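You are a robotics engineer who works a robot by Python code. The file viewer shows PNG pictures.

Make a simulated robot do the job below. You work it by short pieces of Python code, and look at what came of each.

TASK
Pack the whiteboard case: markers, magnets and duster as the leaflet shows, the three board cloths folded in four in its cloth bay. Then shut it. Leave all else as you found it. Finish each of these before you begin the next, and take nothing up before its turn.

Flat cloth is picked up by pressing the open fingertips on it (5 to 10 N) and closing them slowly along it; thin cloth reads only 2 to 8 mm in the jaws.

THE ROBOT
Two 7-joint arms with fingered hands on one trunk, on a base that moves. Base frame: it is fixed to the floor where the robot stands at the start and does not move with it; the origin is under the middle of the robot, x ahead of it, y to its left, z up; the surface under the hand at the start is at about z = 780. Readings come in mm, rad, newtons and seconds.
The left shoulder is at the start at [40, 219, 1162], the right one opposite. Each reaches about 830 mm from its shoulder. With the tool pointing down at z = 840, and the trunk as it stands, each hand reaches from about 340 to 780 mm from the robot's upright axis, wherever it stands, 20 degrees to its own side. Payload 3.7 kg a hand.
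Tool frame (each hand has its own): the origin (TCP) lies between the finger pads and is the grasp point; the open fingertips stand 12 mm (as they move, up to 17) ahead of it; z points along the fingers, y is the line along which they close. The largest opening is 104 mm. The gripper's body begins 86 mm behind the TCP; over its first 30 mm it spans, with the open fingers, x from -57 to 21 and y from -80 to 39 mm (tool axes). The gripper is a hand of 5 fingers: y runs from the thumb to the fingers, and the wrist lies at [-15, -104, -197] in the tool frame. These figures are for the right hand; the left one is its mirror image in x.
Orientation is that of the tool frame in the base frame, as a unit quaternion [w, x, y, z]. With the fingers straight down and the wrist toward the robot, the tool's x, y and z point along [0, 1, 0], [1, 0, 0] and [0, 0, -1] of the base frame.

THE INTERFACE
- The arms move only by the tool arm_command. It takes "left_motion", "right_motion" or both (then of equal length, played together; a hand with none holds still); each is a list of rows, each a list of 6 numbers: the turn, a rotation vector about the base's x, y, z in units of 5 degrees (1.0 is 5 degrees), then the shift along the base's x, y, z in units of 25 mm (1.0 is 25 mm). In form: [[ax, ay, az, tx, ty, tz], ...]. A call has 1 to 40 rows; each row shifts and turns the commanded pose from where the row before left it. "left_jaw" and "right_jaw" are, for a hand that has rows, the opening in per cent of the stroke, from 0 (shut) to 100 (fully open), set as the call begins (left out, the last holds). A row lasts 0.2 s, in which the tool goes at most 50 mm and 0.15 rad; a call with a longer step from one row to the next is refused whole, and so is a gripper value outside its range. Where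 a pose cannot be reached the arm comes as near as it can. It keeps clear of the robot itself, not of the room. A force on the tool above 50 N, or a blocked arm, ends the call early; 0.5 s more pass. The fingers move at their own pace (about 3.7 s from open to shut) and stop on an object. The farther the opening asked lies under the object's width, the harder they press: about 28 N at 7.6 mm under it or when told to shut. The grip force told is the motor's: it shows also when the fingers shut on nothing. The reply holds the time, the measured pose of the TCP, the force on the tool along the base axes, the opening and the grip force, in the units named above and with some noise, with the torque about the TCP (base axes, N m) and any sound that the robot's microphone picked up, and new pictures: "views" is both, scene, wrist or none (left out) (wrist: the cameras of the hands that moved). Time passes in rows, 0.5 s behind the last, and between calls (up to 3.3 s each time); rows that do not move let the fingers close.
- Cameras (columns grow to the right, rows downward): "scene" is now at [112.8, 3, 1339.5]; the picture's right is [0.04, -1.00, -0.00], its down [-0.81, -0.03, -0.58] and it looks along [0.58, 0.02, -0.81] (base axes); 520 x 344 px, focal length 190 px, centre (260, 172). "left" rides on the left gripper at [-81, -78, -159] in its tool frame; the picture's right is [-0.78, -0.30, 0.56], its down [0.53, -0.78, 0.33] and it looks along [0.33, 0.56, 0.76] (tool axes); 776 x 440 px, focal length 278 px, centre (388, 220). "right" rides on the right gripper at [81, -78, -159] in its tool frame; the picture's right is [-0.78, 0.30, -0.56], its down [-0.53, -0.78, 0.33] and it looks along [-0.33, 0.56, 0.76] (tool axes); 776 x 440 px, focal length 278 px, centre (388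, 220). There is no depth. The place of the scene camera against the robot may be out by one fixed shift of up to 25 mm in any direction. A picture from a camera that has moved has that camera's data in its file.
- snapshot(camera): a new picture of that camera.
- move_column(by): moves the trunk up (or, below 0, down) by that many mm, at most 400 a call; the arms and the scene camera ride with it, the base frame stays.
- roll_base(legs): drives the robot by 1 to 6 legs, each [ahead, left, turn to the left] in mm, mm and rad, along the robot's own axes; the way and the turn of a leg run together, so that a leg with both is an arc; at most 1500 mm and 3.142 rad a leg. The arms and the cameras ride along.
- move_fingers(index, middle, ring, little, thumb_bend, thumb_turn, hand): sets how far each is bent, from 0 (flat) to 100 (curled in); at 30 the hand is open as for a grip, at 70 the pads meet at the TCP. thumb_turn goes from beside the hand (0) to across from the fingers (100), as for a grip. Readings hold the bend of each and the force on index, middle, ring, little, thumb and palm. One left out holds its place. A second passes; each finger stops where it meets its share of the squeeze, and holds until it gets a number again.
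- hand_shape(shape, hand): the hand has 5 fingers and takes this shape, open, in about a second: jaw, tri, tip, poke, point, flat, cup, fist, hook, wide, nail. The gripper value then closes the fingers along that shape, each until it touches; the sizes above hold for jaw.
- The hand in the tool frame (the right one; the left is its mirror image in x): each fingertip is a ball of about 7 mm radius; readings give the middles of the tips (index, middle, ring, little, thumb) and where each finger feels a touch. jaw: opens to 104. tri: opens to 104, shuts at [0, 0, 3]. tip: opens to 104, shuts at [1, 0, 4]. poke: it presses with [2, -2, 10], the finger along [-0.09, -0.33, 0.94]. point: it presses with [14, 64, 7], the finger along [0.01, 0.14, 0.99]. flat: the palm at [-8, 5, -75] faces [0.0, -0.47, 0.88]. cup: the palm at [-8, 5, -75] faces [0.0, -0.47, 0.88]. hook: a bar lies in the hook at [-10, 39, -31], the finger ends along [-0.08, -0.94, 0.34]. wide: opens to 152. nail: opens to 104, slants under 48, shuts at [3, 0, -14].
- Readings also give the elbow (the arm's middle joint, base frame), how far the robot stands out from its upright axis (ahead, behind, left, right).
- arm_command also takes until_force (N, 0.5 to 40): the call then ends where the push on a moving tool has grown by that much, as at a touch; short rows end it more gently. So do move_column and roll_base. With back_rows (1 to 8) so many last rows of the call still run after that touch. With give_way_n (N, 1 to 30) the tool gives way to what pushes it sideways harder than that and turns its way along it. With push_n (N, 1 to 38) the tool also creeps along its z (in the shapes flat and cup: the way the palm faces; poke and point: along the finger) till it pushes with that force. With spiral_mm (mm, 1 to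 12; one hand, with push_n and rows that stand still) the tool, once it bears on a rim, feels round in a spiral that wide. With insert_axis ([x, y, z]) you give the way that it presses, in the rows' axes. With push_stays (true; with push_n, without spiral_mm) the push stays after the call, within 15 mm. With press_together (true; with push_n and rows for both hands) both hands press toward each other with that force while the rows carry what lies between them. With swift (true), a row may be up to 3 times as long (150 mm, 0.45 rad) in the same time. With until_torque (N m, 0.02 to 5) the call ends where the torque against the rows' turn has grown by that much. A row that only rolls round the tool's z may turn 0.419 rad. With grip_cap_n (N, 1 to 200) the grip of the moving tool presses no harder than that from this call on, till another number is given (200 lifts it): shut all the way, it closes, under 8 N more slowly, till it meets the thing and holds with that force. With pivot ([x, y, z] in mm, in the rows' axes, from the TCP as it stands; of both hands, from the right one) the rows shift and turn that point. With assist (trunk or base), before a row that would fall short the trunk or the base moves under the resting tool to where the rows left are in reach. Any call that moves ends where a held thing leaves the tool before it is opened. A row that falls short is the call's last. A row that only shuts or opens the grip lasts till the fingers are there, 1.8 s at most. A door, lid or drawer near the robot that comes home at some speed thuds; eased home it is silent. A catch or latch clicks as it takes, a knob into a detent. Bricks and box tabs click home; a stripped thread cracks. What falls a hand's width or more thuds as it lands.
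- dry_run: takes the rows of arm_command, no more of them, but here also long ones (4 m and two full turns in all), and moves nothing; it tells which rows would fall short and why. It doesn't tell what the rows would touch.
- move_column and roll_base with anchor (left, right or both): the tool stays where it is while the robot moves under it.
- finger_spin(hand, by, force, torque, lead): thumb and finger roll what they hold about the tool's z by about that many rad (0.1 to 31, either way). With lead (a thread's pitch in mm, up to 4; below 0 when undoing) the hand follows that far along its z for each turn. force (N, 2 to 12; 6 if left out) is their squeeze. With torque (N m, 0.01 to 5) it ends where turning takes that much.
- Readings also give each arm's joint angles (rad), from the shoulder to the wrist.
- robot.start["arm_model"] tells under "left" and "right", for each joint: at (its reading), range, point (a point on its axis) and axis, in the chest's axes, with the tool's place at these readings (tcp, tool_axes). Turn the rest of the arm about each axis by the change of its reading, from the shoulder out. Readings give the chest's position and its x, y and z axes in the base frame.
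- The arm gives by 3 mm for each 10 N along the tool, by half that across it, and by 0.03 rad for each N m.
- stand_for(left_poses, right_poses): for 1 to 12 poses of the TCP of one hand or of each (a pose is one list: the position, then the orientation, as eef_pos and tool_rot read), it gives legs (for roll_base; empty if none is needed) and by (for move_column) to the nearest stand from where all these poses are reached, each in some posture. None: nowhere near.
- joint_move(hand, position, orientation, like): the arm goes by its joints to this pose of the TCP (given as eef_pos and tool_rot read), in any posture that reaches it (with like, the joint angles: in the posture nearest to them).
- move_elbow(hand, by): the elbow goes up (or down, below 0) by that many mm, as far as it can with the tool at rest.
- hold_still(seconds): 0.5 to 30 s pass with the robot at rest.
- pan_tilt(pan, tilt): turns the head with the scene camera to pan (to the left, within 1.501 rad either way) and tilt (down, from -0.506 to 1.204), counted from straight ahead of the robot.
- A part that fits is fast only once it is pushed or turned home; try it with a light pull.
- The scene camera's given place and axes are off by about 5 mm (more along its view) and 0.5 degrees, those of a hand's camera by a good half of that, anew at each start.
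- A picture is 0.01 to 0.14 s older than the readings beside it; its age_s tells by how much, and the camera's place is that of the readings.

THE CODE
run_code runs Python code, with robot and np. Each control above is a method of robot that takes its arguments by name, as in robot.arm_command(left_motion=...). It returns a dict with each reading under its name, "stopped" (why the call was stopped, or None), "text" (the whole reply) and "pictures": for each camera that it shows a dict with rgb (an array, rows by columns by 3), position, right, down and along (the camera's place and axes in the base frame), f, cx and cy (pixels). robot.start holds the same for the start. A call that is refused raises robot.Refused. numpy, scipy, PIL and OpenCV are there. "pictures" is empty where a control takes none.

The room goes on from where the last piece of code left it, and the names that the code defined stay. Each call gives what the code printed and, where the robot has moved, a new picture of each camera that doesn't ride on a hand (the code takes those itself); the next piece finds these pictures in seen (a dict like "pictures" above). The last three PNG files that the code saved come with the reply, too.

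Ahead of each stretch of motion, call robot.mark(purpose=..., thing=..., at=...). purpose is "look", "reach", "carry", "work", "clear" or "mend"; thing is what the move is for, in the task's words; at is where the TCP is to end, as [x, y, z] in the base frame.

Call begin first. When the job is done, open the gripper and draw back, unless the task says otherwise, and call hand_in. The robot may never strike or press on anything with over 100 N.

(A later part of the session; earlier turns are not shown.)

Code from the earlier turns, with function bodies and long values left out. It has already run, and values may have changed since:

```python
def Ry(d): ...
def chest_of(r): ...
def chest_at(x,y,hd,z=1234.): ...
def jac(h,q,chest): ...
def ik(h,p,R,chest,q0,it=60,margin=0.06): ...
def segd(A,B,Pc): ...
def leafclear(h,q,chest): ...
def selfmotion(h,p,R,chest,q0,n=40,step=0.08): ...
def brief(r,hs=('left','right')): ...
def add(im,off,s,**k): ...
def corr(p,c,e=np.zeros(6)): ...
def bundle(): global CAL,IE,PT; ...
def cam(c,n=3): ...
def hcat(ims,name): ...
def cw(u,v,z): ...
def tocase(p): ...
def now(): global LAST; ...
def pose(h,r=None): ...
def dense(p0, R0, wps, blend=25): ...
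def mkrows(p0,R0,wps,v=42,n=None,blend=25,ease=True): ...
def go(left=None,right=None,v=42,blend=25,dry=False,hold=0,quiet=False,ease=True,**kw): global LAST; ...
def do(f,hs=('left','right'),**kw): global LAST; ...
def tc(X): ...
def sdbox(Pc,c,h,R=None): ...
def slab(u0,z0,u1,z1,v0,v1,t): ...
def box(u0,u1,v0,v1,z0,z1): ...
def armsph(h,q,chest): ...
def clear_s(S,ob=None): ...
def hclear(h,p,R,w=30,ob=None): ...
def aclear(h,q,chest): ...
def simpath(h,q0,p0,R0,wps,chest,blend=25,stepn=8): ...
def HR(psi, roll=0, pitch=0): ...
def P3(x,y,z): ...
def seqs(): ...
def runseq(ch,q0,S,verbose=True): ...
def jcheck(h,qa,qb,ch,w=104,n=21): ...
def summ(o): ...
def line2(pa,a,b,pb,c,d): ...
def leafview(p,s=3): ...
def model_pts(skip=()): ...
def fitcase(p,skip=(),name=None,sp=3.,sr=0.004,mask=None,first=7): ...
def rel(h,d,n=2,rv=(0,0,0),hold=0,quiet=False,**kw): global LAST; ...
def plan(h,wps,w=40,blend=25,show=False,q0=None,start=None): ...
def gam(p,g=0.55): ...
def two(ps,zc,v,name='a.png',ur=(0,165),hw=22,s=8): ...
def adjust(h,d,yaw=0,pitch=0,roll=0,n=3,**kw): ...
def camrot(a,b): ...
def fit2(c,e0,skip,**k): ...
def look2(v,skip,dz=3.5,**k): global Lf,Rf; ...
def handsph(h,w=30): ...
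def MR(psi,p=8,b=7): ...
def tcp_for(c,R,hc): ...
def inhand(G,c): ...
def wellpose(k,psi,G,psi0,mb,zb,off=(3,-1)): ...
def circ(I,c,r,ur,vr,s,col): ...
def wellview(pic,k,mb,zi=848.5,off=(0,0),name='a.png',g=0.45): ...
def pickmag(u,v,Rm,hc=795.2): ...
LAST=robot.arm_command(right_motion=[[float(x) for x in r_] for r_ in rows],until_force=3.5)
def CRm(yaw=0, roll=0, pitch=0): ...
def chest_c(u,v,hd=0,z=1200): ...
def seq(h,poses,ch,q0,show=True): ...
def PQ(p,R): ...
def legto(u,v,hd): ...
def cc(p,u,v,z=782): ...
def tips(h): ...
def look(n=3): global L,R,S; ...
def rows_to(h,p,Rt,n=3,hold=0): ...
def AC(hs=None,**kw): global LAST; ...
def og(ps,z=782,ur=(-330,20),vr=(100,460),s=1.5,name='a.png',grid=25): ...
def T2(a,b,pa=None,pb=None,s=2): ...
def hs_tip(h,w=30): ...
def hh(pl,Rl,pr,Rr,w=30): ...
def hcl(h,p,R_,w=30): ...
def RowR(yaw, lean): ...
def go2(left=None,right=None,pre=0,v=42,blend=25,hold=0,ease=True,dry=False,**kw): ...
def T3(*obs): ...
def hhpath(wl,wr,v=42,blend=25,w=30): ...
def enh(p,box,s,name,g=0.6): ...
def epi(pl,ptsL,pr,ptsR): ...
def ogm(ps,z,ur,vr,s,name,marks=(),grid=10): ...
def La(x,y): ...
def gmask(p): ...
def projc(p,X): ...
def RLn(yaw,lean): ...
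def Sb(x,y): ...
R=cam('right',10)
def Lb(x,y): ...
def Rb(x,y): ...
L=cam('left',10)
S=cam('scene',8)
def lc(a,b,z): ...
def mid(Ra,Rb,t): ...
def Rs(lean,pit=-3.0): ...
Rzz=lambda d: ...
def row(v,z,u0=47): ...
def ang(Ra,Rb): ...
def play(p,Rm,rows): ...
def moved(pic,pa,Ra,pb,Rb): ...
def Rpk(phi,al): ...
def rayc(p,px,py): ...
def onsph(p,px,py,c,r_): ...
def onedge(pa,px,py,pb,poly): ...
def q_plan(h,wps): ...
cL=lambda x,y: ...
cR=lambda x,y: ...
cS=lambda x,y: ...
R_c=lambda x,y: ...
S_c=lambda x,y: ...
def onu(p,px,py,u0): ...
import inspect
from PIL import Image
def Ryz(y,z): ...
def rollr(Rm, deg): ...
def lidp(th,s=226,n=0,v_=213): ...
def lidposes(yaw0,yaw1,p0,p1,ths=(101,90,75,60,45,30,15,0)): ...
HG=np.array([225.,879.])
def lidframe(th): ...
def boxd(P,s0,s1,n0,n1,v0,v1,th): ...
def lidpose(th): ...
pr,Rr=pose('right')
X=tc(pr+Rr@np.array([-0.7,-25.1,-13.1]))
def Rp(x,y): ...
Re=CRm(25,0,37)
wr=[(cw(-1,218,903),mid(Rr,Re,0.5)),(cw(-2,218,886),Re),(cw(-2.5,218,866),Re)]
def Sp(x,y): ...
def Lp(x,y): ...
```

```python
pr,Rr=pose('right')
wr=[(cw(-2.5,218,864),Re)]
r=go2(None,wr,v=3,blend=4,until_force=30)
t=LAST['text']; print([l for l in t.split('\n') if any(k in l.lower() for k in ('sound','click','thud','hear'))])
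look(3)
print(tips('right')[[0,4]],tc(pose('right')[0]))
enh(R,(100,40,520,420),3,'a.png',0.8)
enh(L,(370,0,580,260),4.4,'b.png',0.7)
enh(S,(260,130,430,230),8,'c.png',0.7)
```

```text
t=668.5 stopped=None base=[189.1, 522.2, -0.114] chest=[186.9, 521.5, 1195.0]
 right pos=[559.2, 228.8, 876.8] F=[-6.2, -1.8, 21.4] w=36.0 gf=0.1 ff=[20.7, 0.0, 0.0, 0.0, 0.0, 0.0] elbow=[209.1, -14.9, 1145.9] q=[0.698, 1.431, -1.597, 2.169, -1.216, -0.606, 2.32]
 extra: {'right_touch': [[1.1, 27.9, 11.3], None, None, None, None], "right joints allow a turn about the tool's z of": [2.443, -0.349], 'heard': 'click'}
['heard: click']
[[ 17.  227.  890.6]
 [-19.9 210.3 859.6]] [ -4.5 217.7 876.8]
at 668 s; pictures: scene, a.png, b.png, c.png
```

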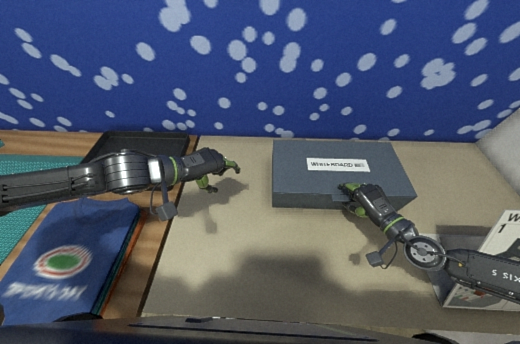

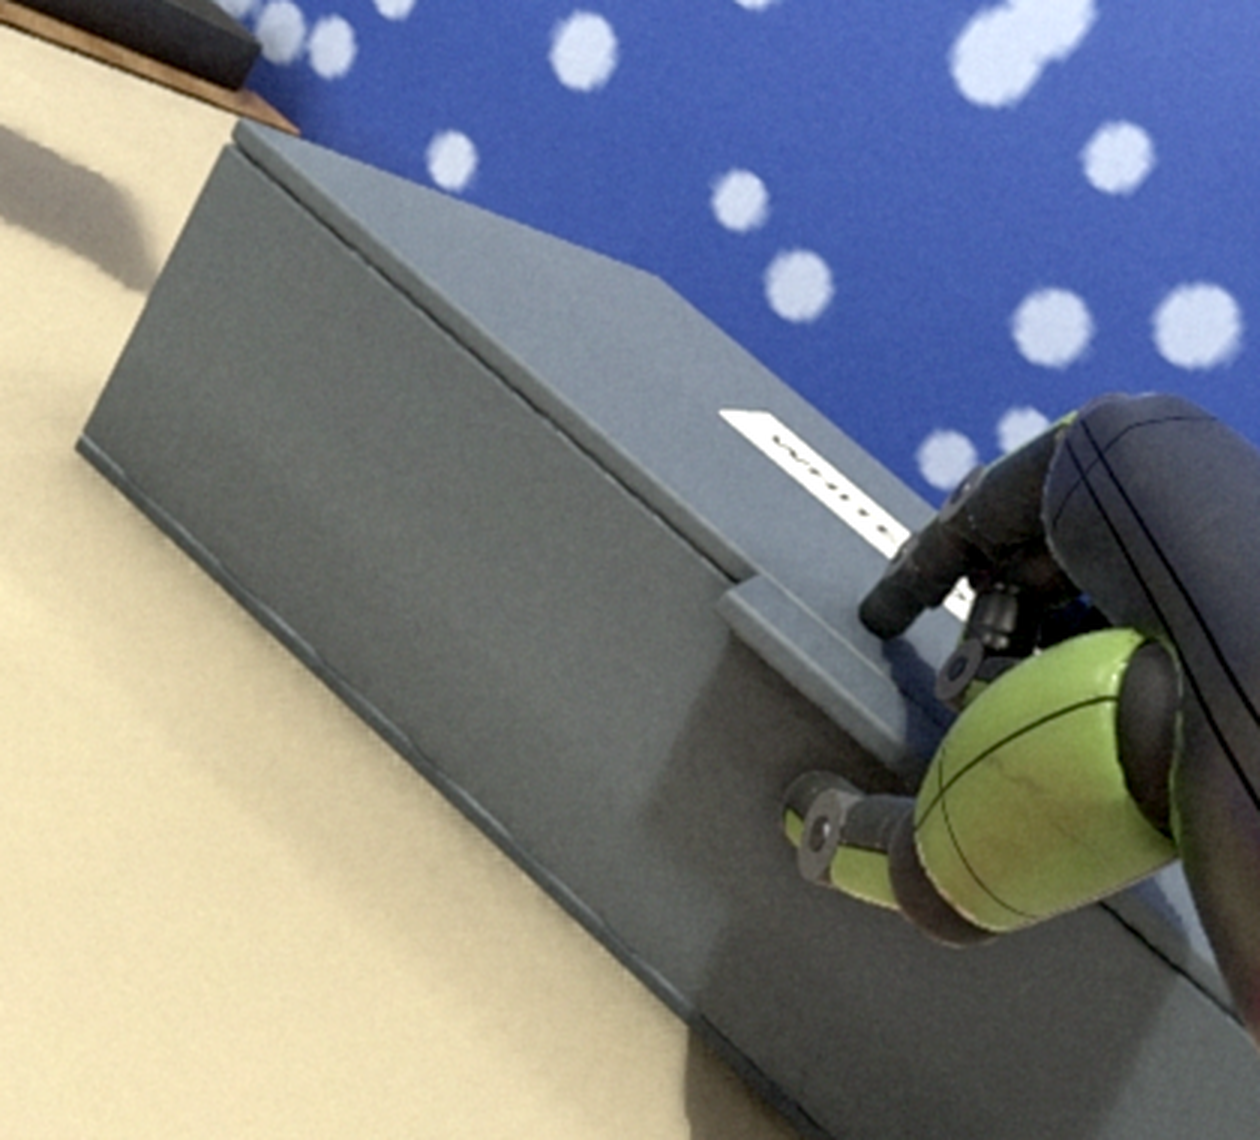

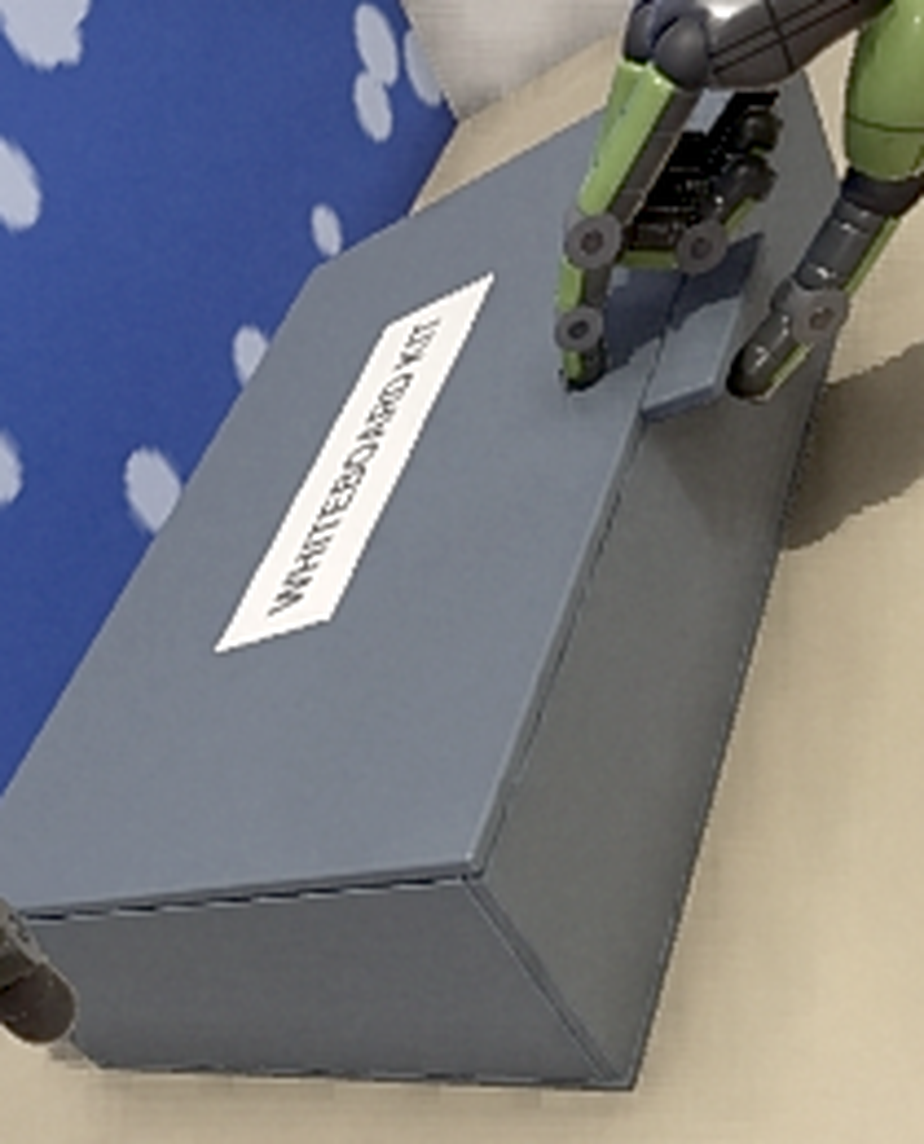

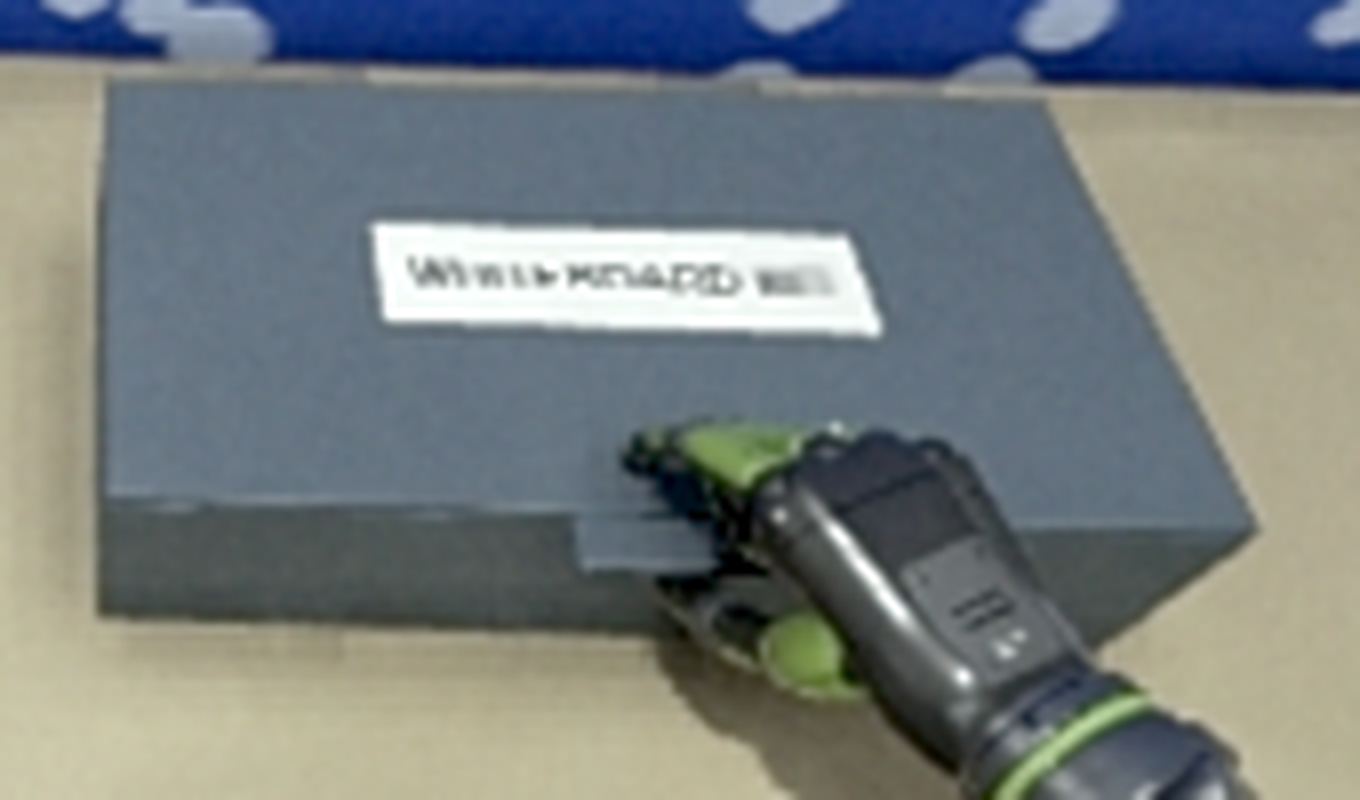

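```python
pr,Rr=pose('right')
# rows count from the commanded pose (-2.5,218,864), which lies under the measured one while the finger presses
pc=cw(-2.5,218,864)
wr=[(cw(-5,217,880),Re),(cw(-20,212,890),CRm(25,0,35)),(cw(-22,208,935),CRm(27,0,27)),(cw(5,200,975),CRm(28,0,20)),(cw(35,195,1010),CRm(28,0,16))]
plan('right',wr,w=60,blend=8)
rows=mkrows(pc,Re,wr,v=16)
print(len(rows)); print(np.round(np.array(rows)[:,3:]*25,1).tolist())
hs=hs_tip('right',60)
for p,Rm in wr:
    Pc=np.array([tc(p+Rm@x[:3]) for x in hs])
    d=np.minimum(boxd(Pc,2,231,0,6,5,433,0)[0],boxd(Pc,228,251,0,6,180,256,0)[0])-hs[:,3]
    print(np.argmin(d),d.min().round(1))
print(robot.dry_run(right_motion=rows)['text'][:300])
```

```text
right fail 0 arm (58.6, 'leaf', 15) hand (16.6, 'front', 18) @0/18 lim 0.16 j4 jump 0.27 min|q6| 0.32 q [0.96, 1.49, -1.04, 2.21, 1.2, -0.65, 0.37] elbow [ 204.  -17. 1180.]
13
[[-1.4, -0.4, 8.2], [-8.0, -1.9, 11.2], [-5.4, -1.6, 12.3], [-4.0, -1.6, 12.7], [-0.2, -1.5, 14.0], [2.7, -2.1, 13.6], [5.3, -2.7, 13.0], [7.7, -3.3, 12.5], [8.6, -3.2, 12.1], [9.0, -3.0, 11.8], [9.4, -2.8, 11.5], [7.6, -2.2, 9.1], [3.3, -1.0, 4.0]]
16 7.2
16 16.1
13 31.6
13 67.2
13 104.6
every row is in reach
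right fingertips at the last pose, as now bent (base frame): [[620.0, 210.0, 1013.0], [583.0, 186.0, 1054.0], [584.0, 169.0, 1062.0], [585.0, 158.0, 1067.0], [574.0, 192.0, 1000.0]]
at 668 s; pictures: scene
```

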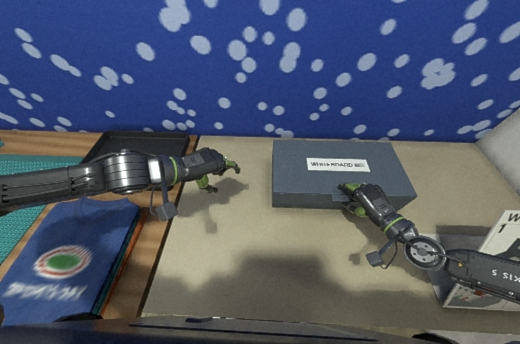

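```python
for endp,endR in (((60,200,975),CRm(22,0,35)),((70,205,985),CRm(15,0,35)),((70,205,985),CRm(10,0,33))):
    wr=[(cw(-4,217,879),Re),(cw(-22,212,888),Re),(cw(-22,210,925),mid(Re,endR,0.3)),(cw(10,207,955),mid(Re,endR,0.6)),(cw(*endp),endR)]
    plan('right',wr,w=60,blend=8)
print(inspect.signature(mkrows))
```

```text
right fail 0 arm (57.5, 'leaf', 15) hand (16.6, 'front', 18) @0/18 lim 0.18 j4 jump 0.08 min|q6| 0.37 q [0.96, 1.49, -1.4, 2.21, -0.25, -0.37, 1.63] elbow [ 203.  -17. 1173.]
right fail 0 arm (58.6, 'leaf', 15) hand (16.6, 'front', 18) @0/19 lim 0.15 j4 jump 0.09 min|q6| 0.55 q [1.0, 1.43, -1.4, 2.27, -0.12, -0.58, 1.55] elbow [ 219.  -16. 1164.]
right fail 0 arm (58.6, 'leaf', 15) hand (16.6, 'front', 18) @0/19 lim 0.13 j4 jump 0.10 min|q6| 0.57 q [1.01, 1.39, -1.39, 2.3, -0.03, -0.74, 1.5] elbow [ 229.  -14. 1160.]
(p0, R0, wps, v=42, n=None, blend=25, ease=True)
at 668 s; pictures: none, as the robot has not moved
```

```python
endp,endR=(65,203,990),CRm(18,0,35)
wr=[(cw(-4,217,879),Re),(cw(-24,212,888),Re),(cw(-24,210,925),mid(Re,endR,0.3)),(cw(10,207,958),mid(Re,endR,0.6)),(cw(*endp),endR)]
rows=mkrows(pc,Re,wr,v=14,blend=8)
print(np.round(np.cumsum(np.array(rows)[:,3:]*25,0)[:6],1).tolist())
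robot.mark(purpose='clear',thing='lid of the whiteboard case',at=[float(x) for x in cw(*endp)])
r=AC(right_motion=rows,right_jaw=70)
r=do('hold_still',('left','right'),seconds=1.0)
look(4)
Image.fromarray(S['rgb']).resize((1560,1032),Image.LANCZOS).save('a.png')
enh(L,(340,0,580,260),4.2,'b.png',0.7)
Image.fromarray(R['rgb']).resize((1552,880),Image.LANCZOS).save('c.png')
```

```text
[[-0.8, -0.4, 7.4], [-7.2, -1.6, 17.3], [-18.6, -3.1, 23.4], [-22.1, -4.1, 34.7], [-22.2, -4.8, 48.1], [-20.5, -5.8, 60.8]]
t=672.5 stopped=None base=[189.2, 522.2, -0.114] chest=[190.1, 520.4, 1194.9]
 right pos=[625.1, 205.4, 988.9] F=[-1.4, 0.3, 0.8] w=72.1 gf=0.1 ff=[0.1, 0.0, 0.1, 0.0, 0.0, 0.1] elbow=[206.9, -18.0, 1172.8] q=[0.941, 1.491, -1.326, 2.278, -0.091, -0.478, 1.522]
 extra: {"right joints allow a turn about the tool's z of": [2.094, -0.175]}
t=673.5 stopped=None base=[189.1, 522.2, -0.114] chest=[190.1, 520.4, 1194.9]
 left pos=[588.0, 574.4, 959.7] F=[0.5, 0.3, -0.3] w=63.0 gf=0.0 ff=[0.0, 0.0, 0.0, 0.1, 0.1, 0.1] elbow=[423.2, 1000.1, 1155.1] q=[1.29, 1.162, -1.613, 2.347, 0.763, -0.52, 0.627]
 right pos=[625.2, 205.2, 989.3] F=[-1.3, 0.5, 0.6] w=72.1 gf=0.1 ff=[0.1, 0.1, 0.0, 0.1, 0.0, 0.1] elbow=[206.9, -18.0, 1172.8] q=[0.942, 1.492, -1.326, 2.278, -0.089, -0.478, 1.52]
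 extra: {'left_mean force': [0.48, 0.38, -0.32], 'right_mean force': [-1.37, 0.56, 0.74]}
at 674 s; pictures: scene, a.png, b.png, c.png
```

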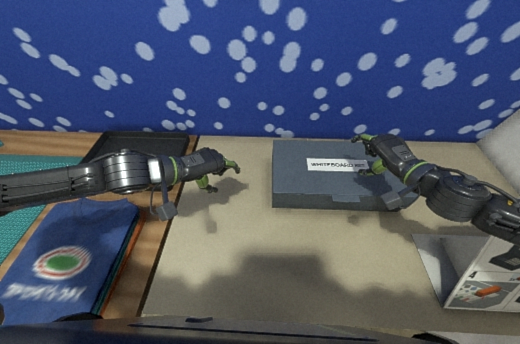

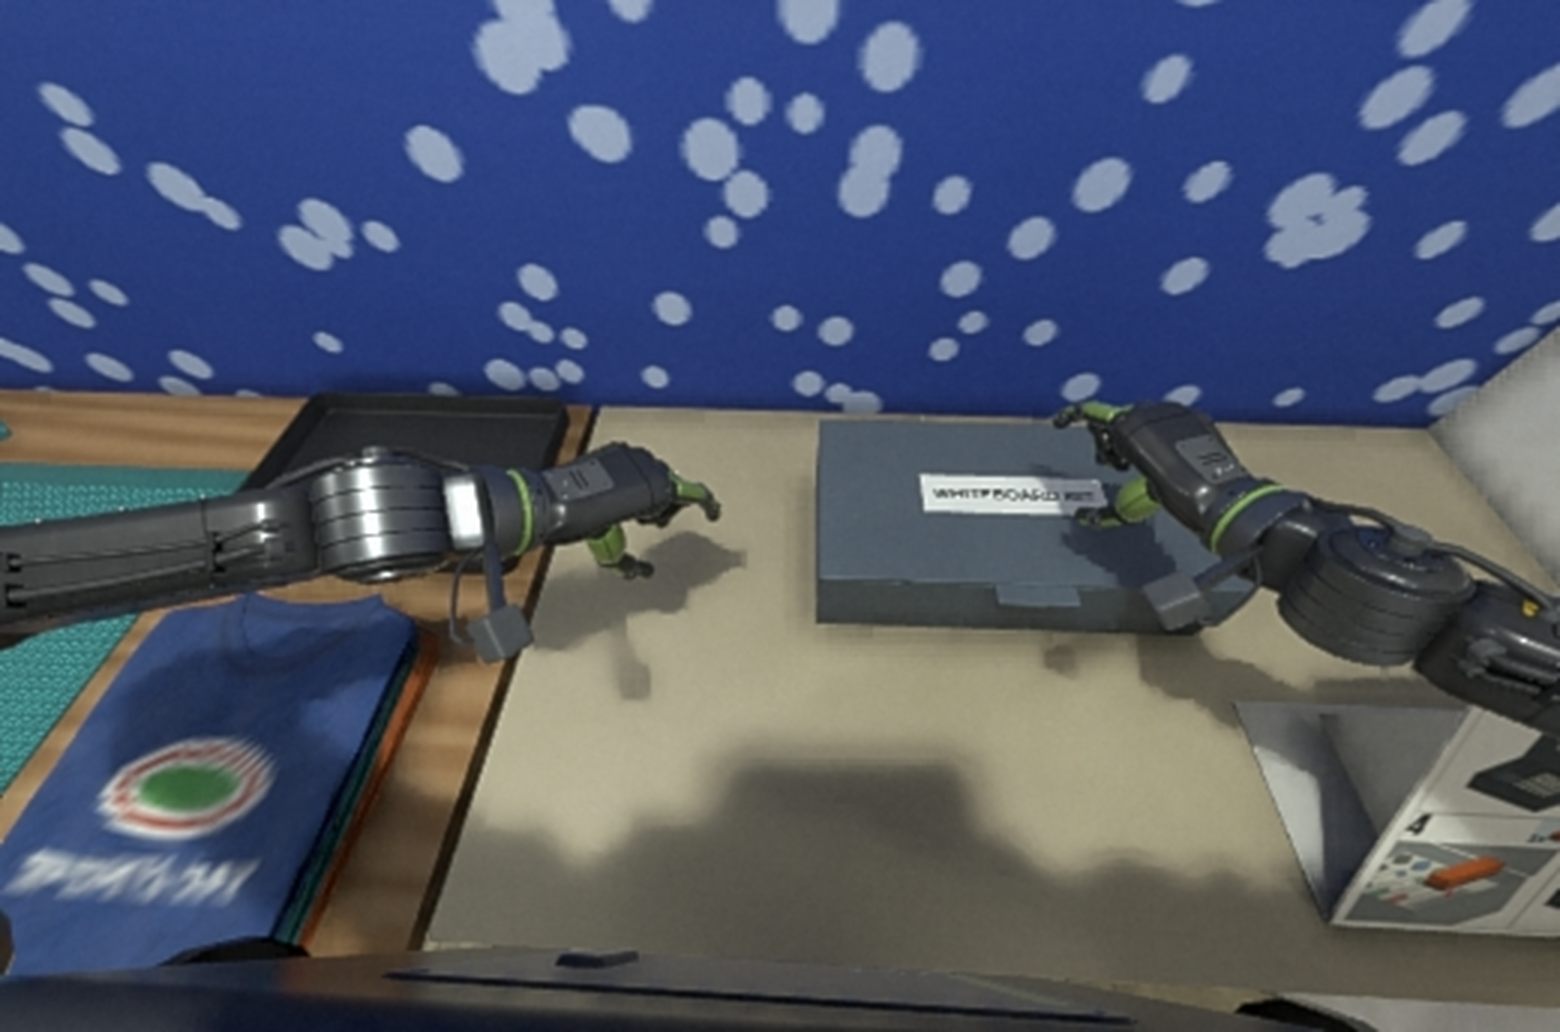

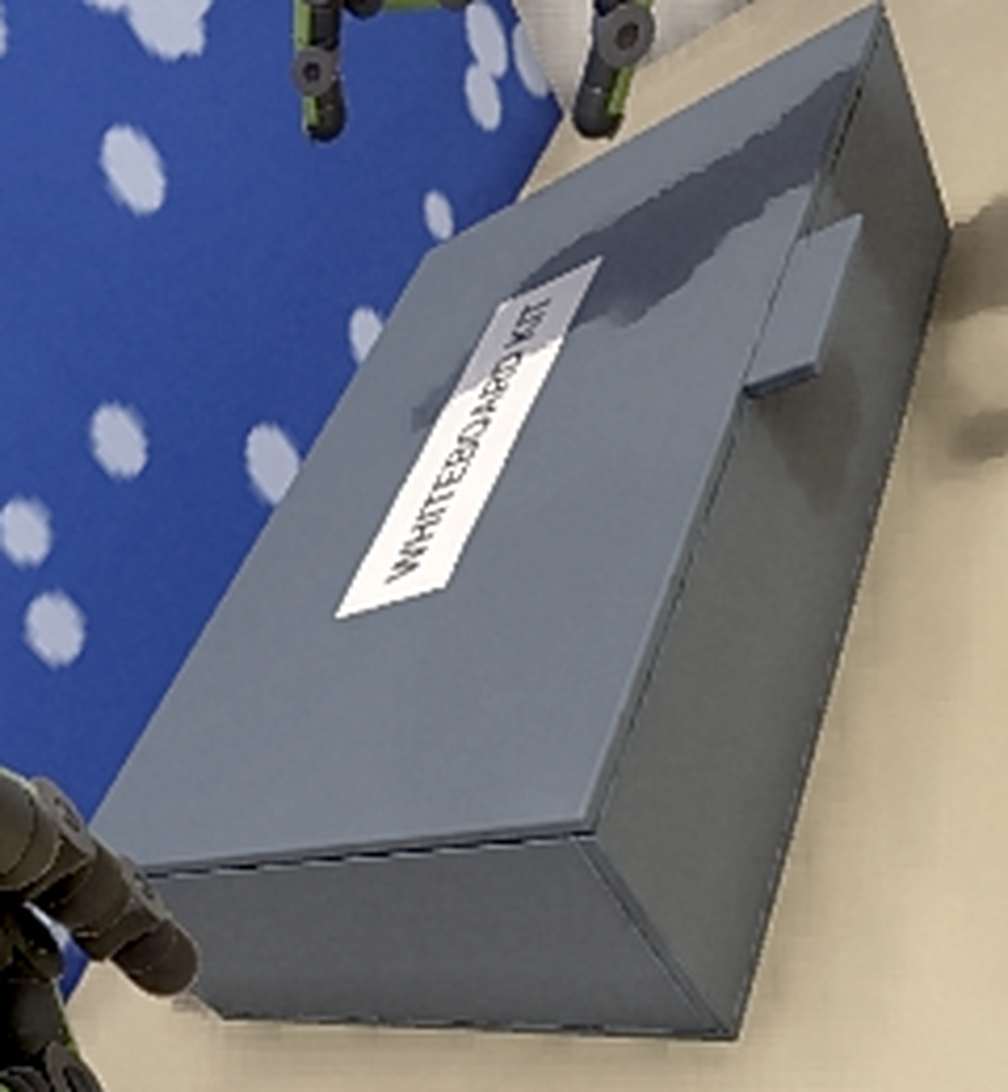

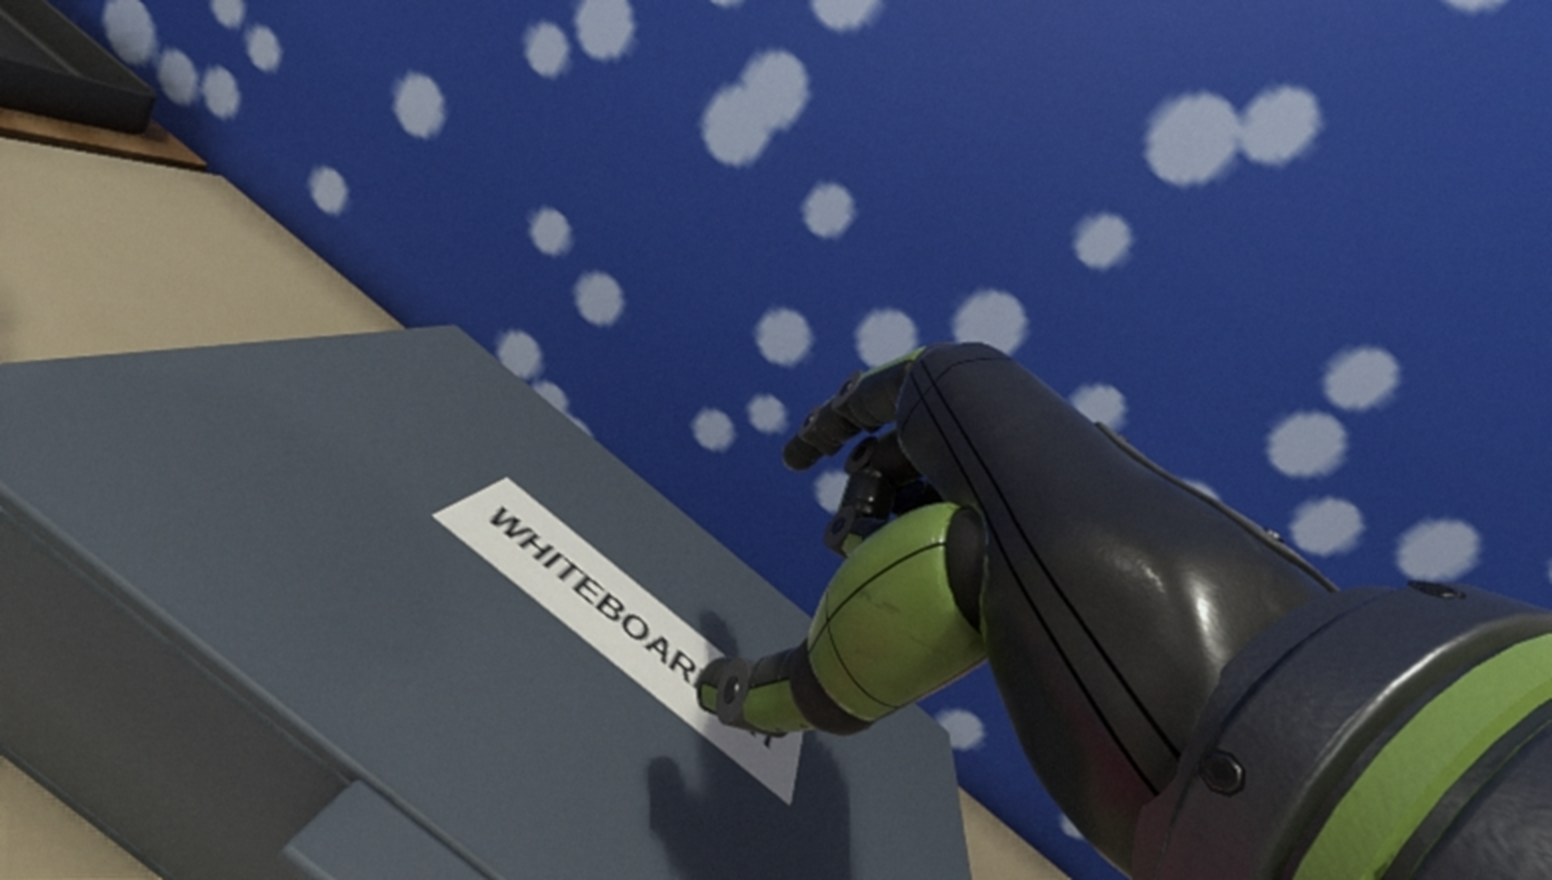

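Request:
hand_in()

```text
Handed in.
```

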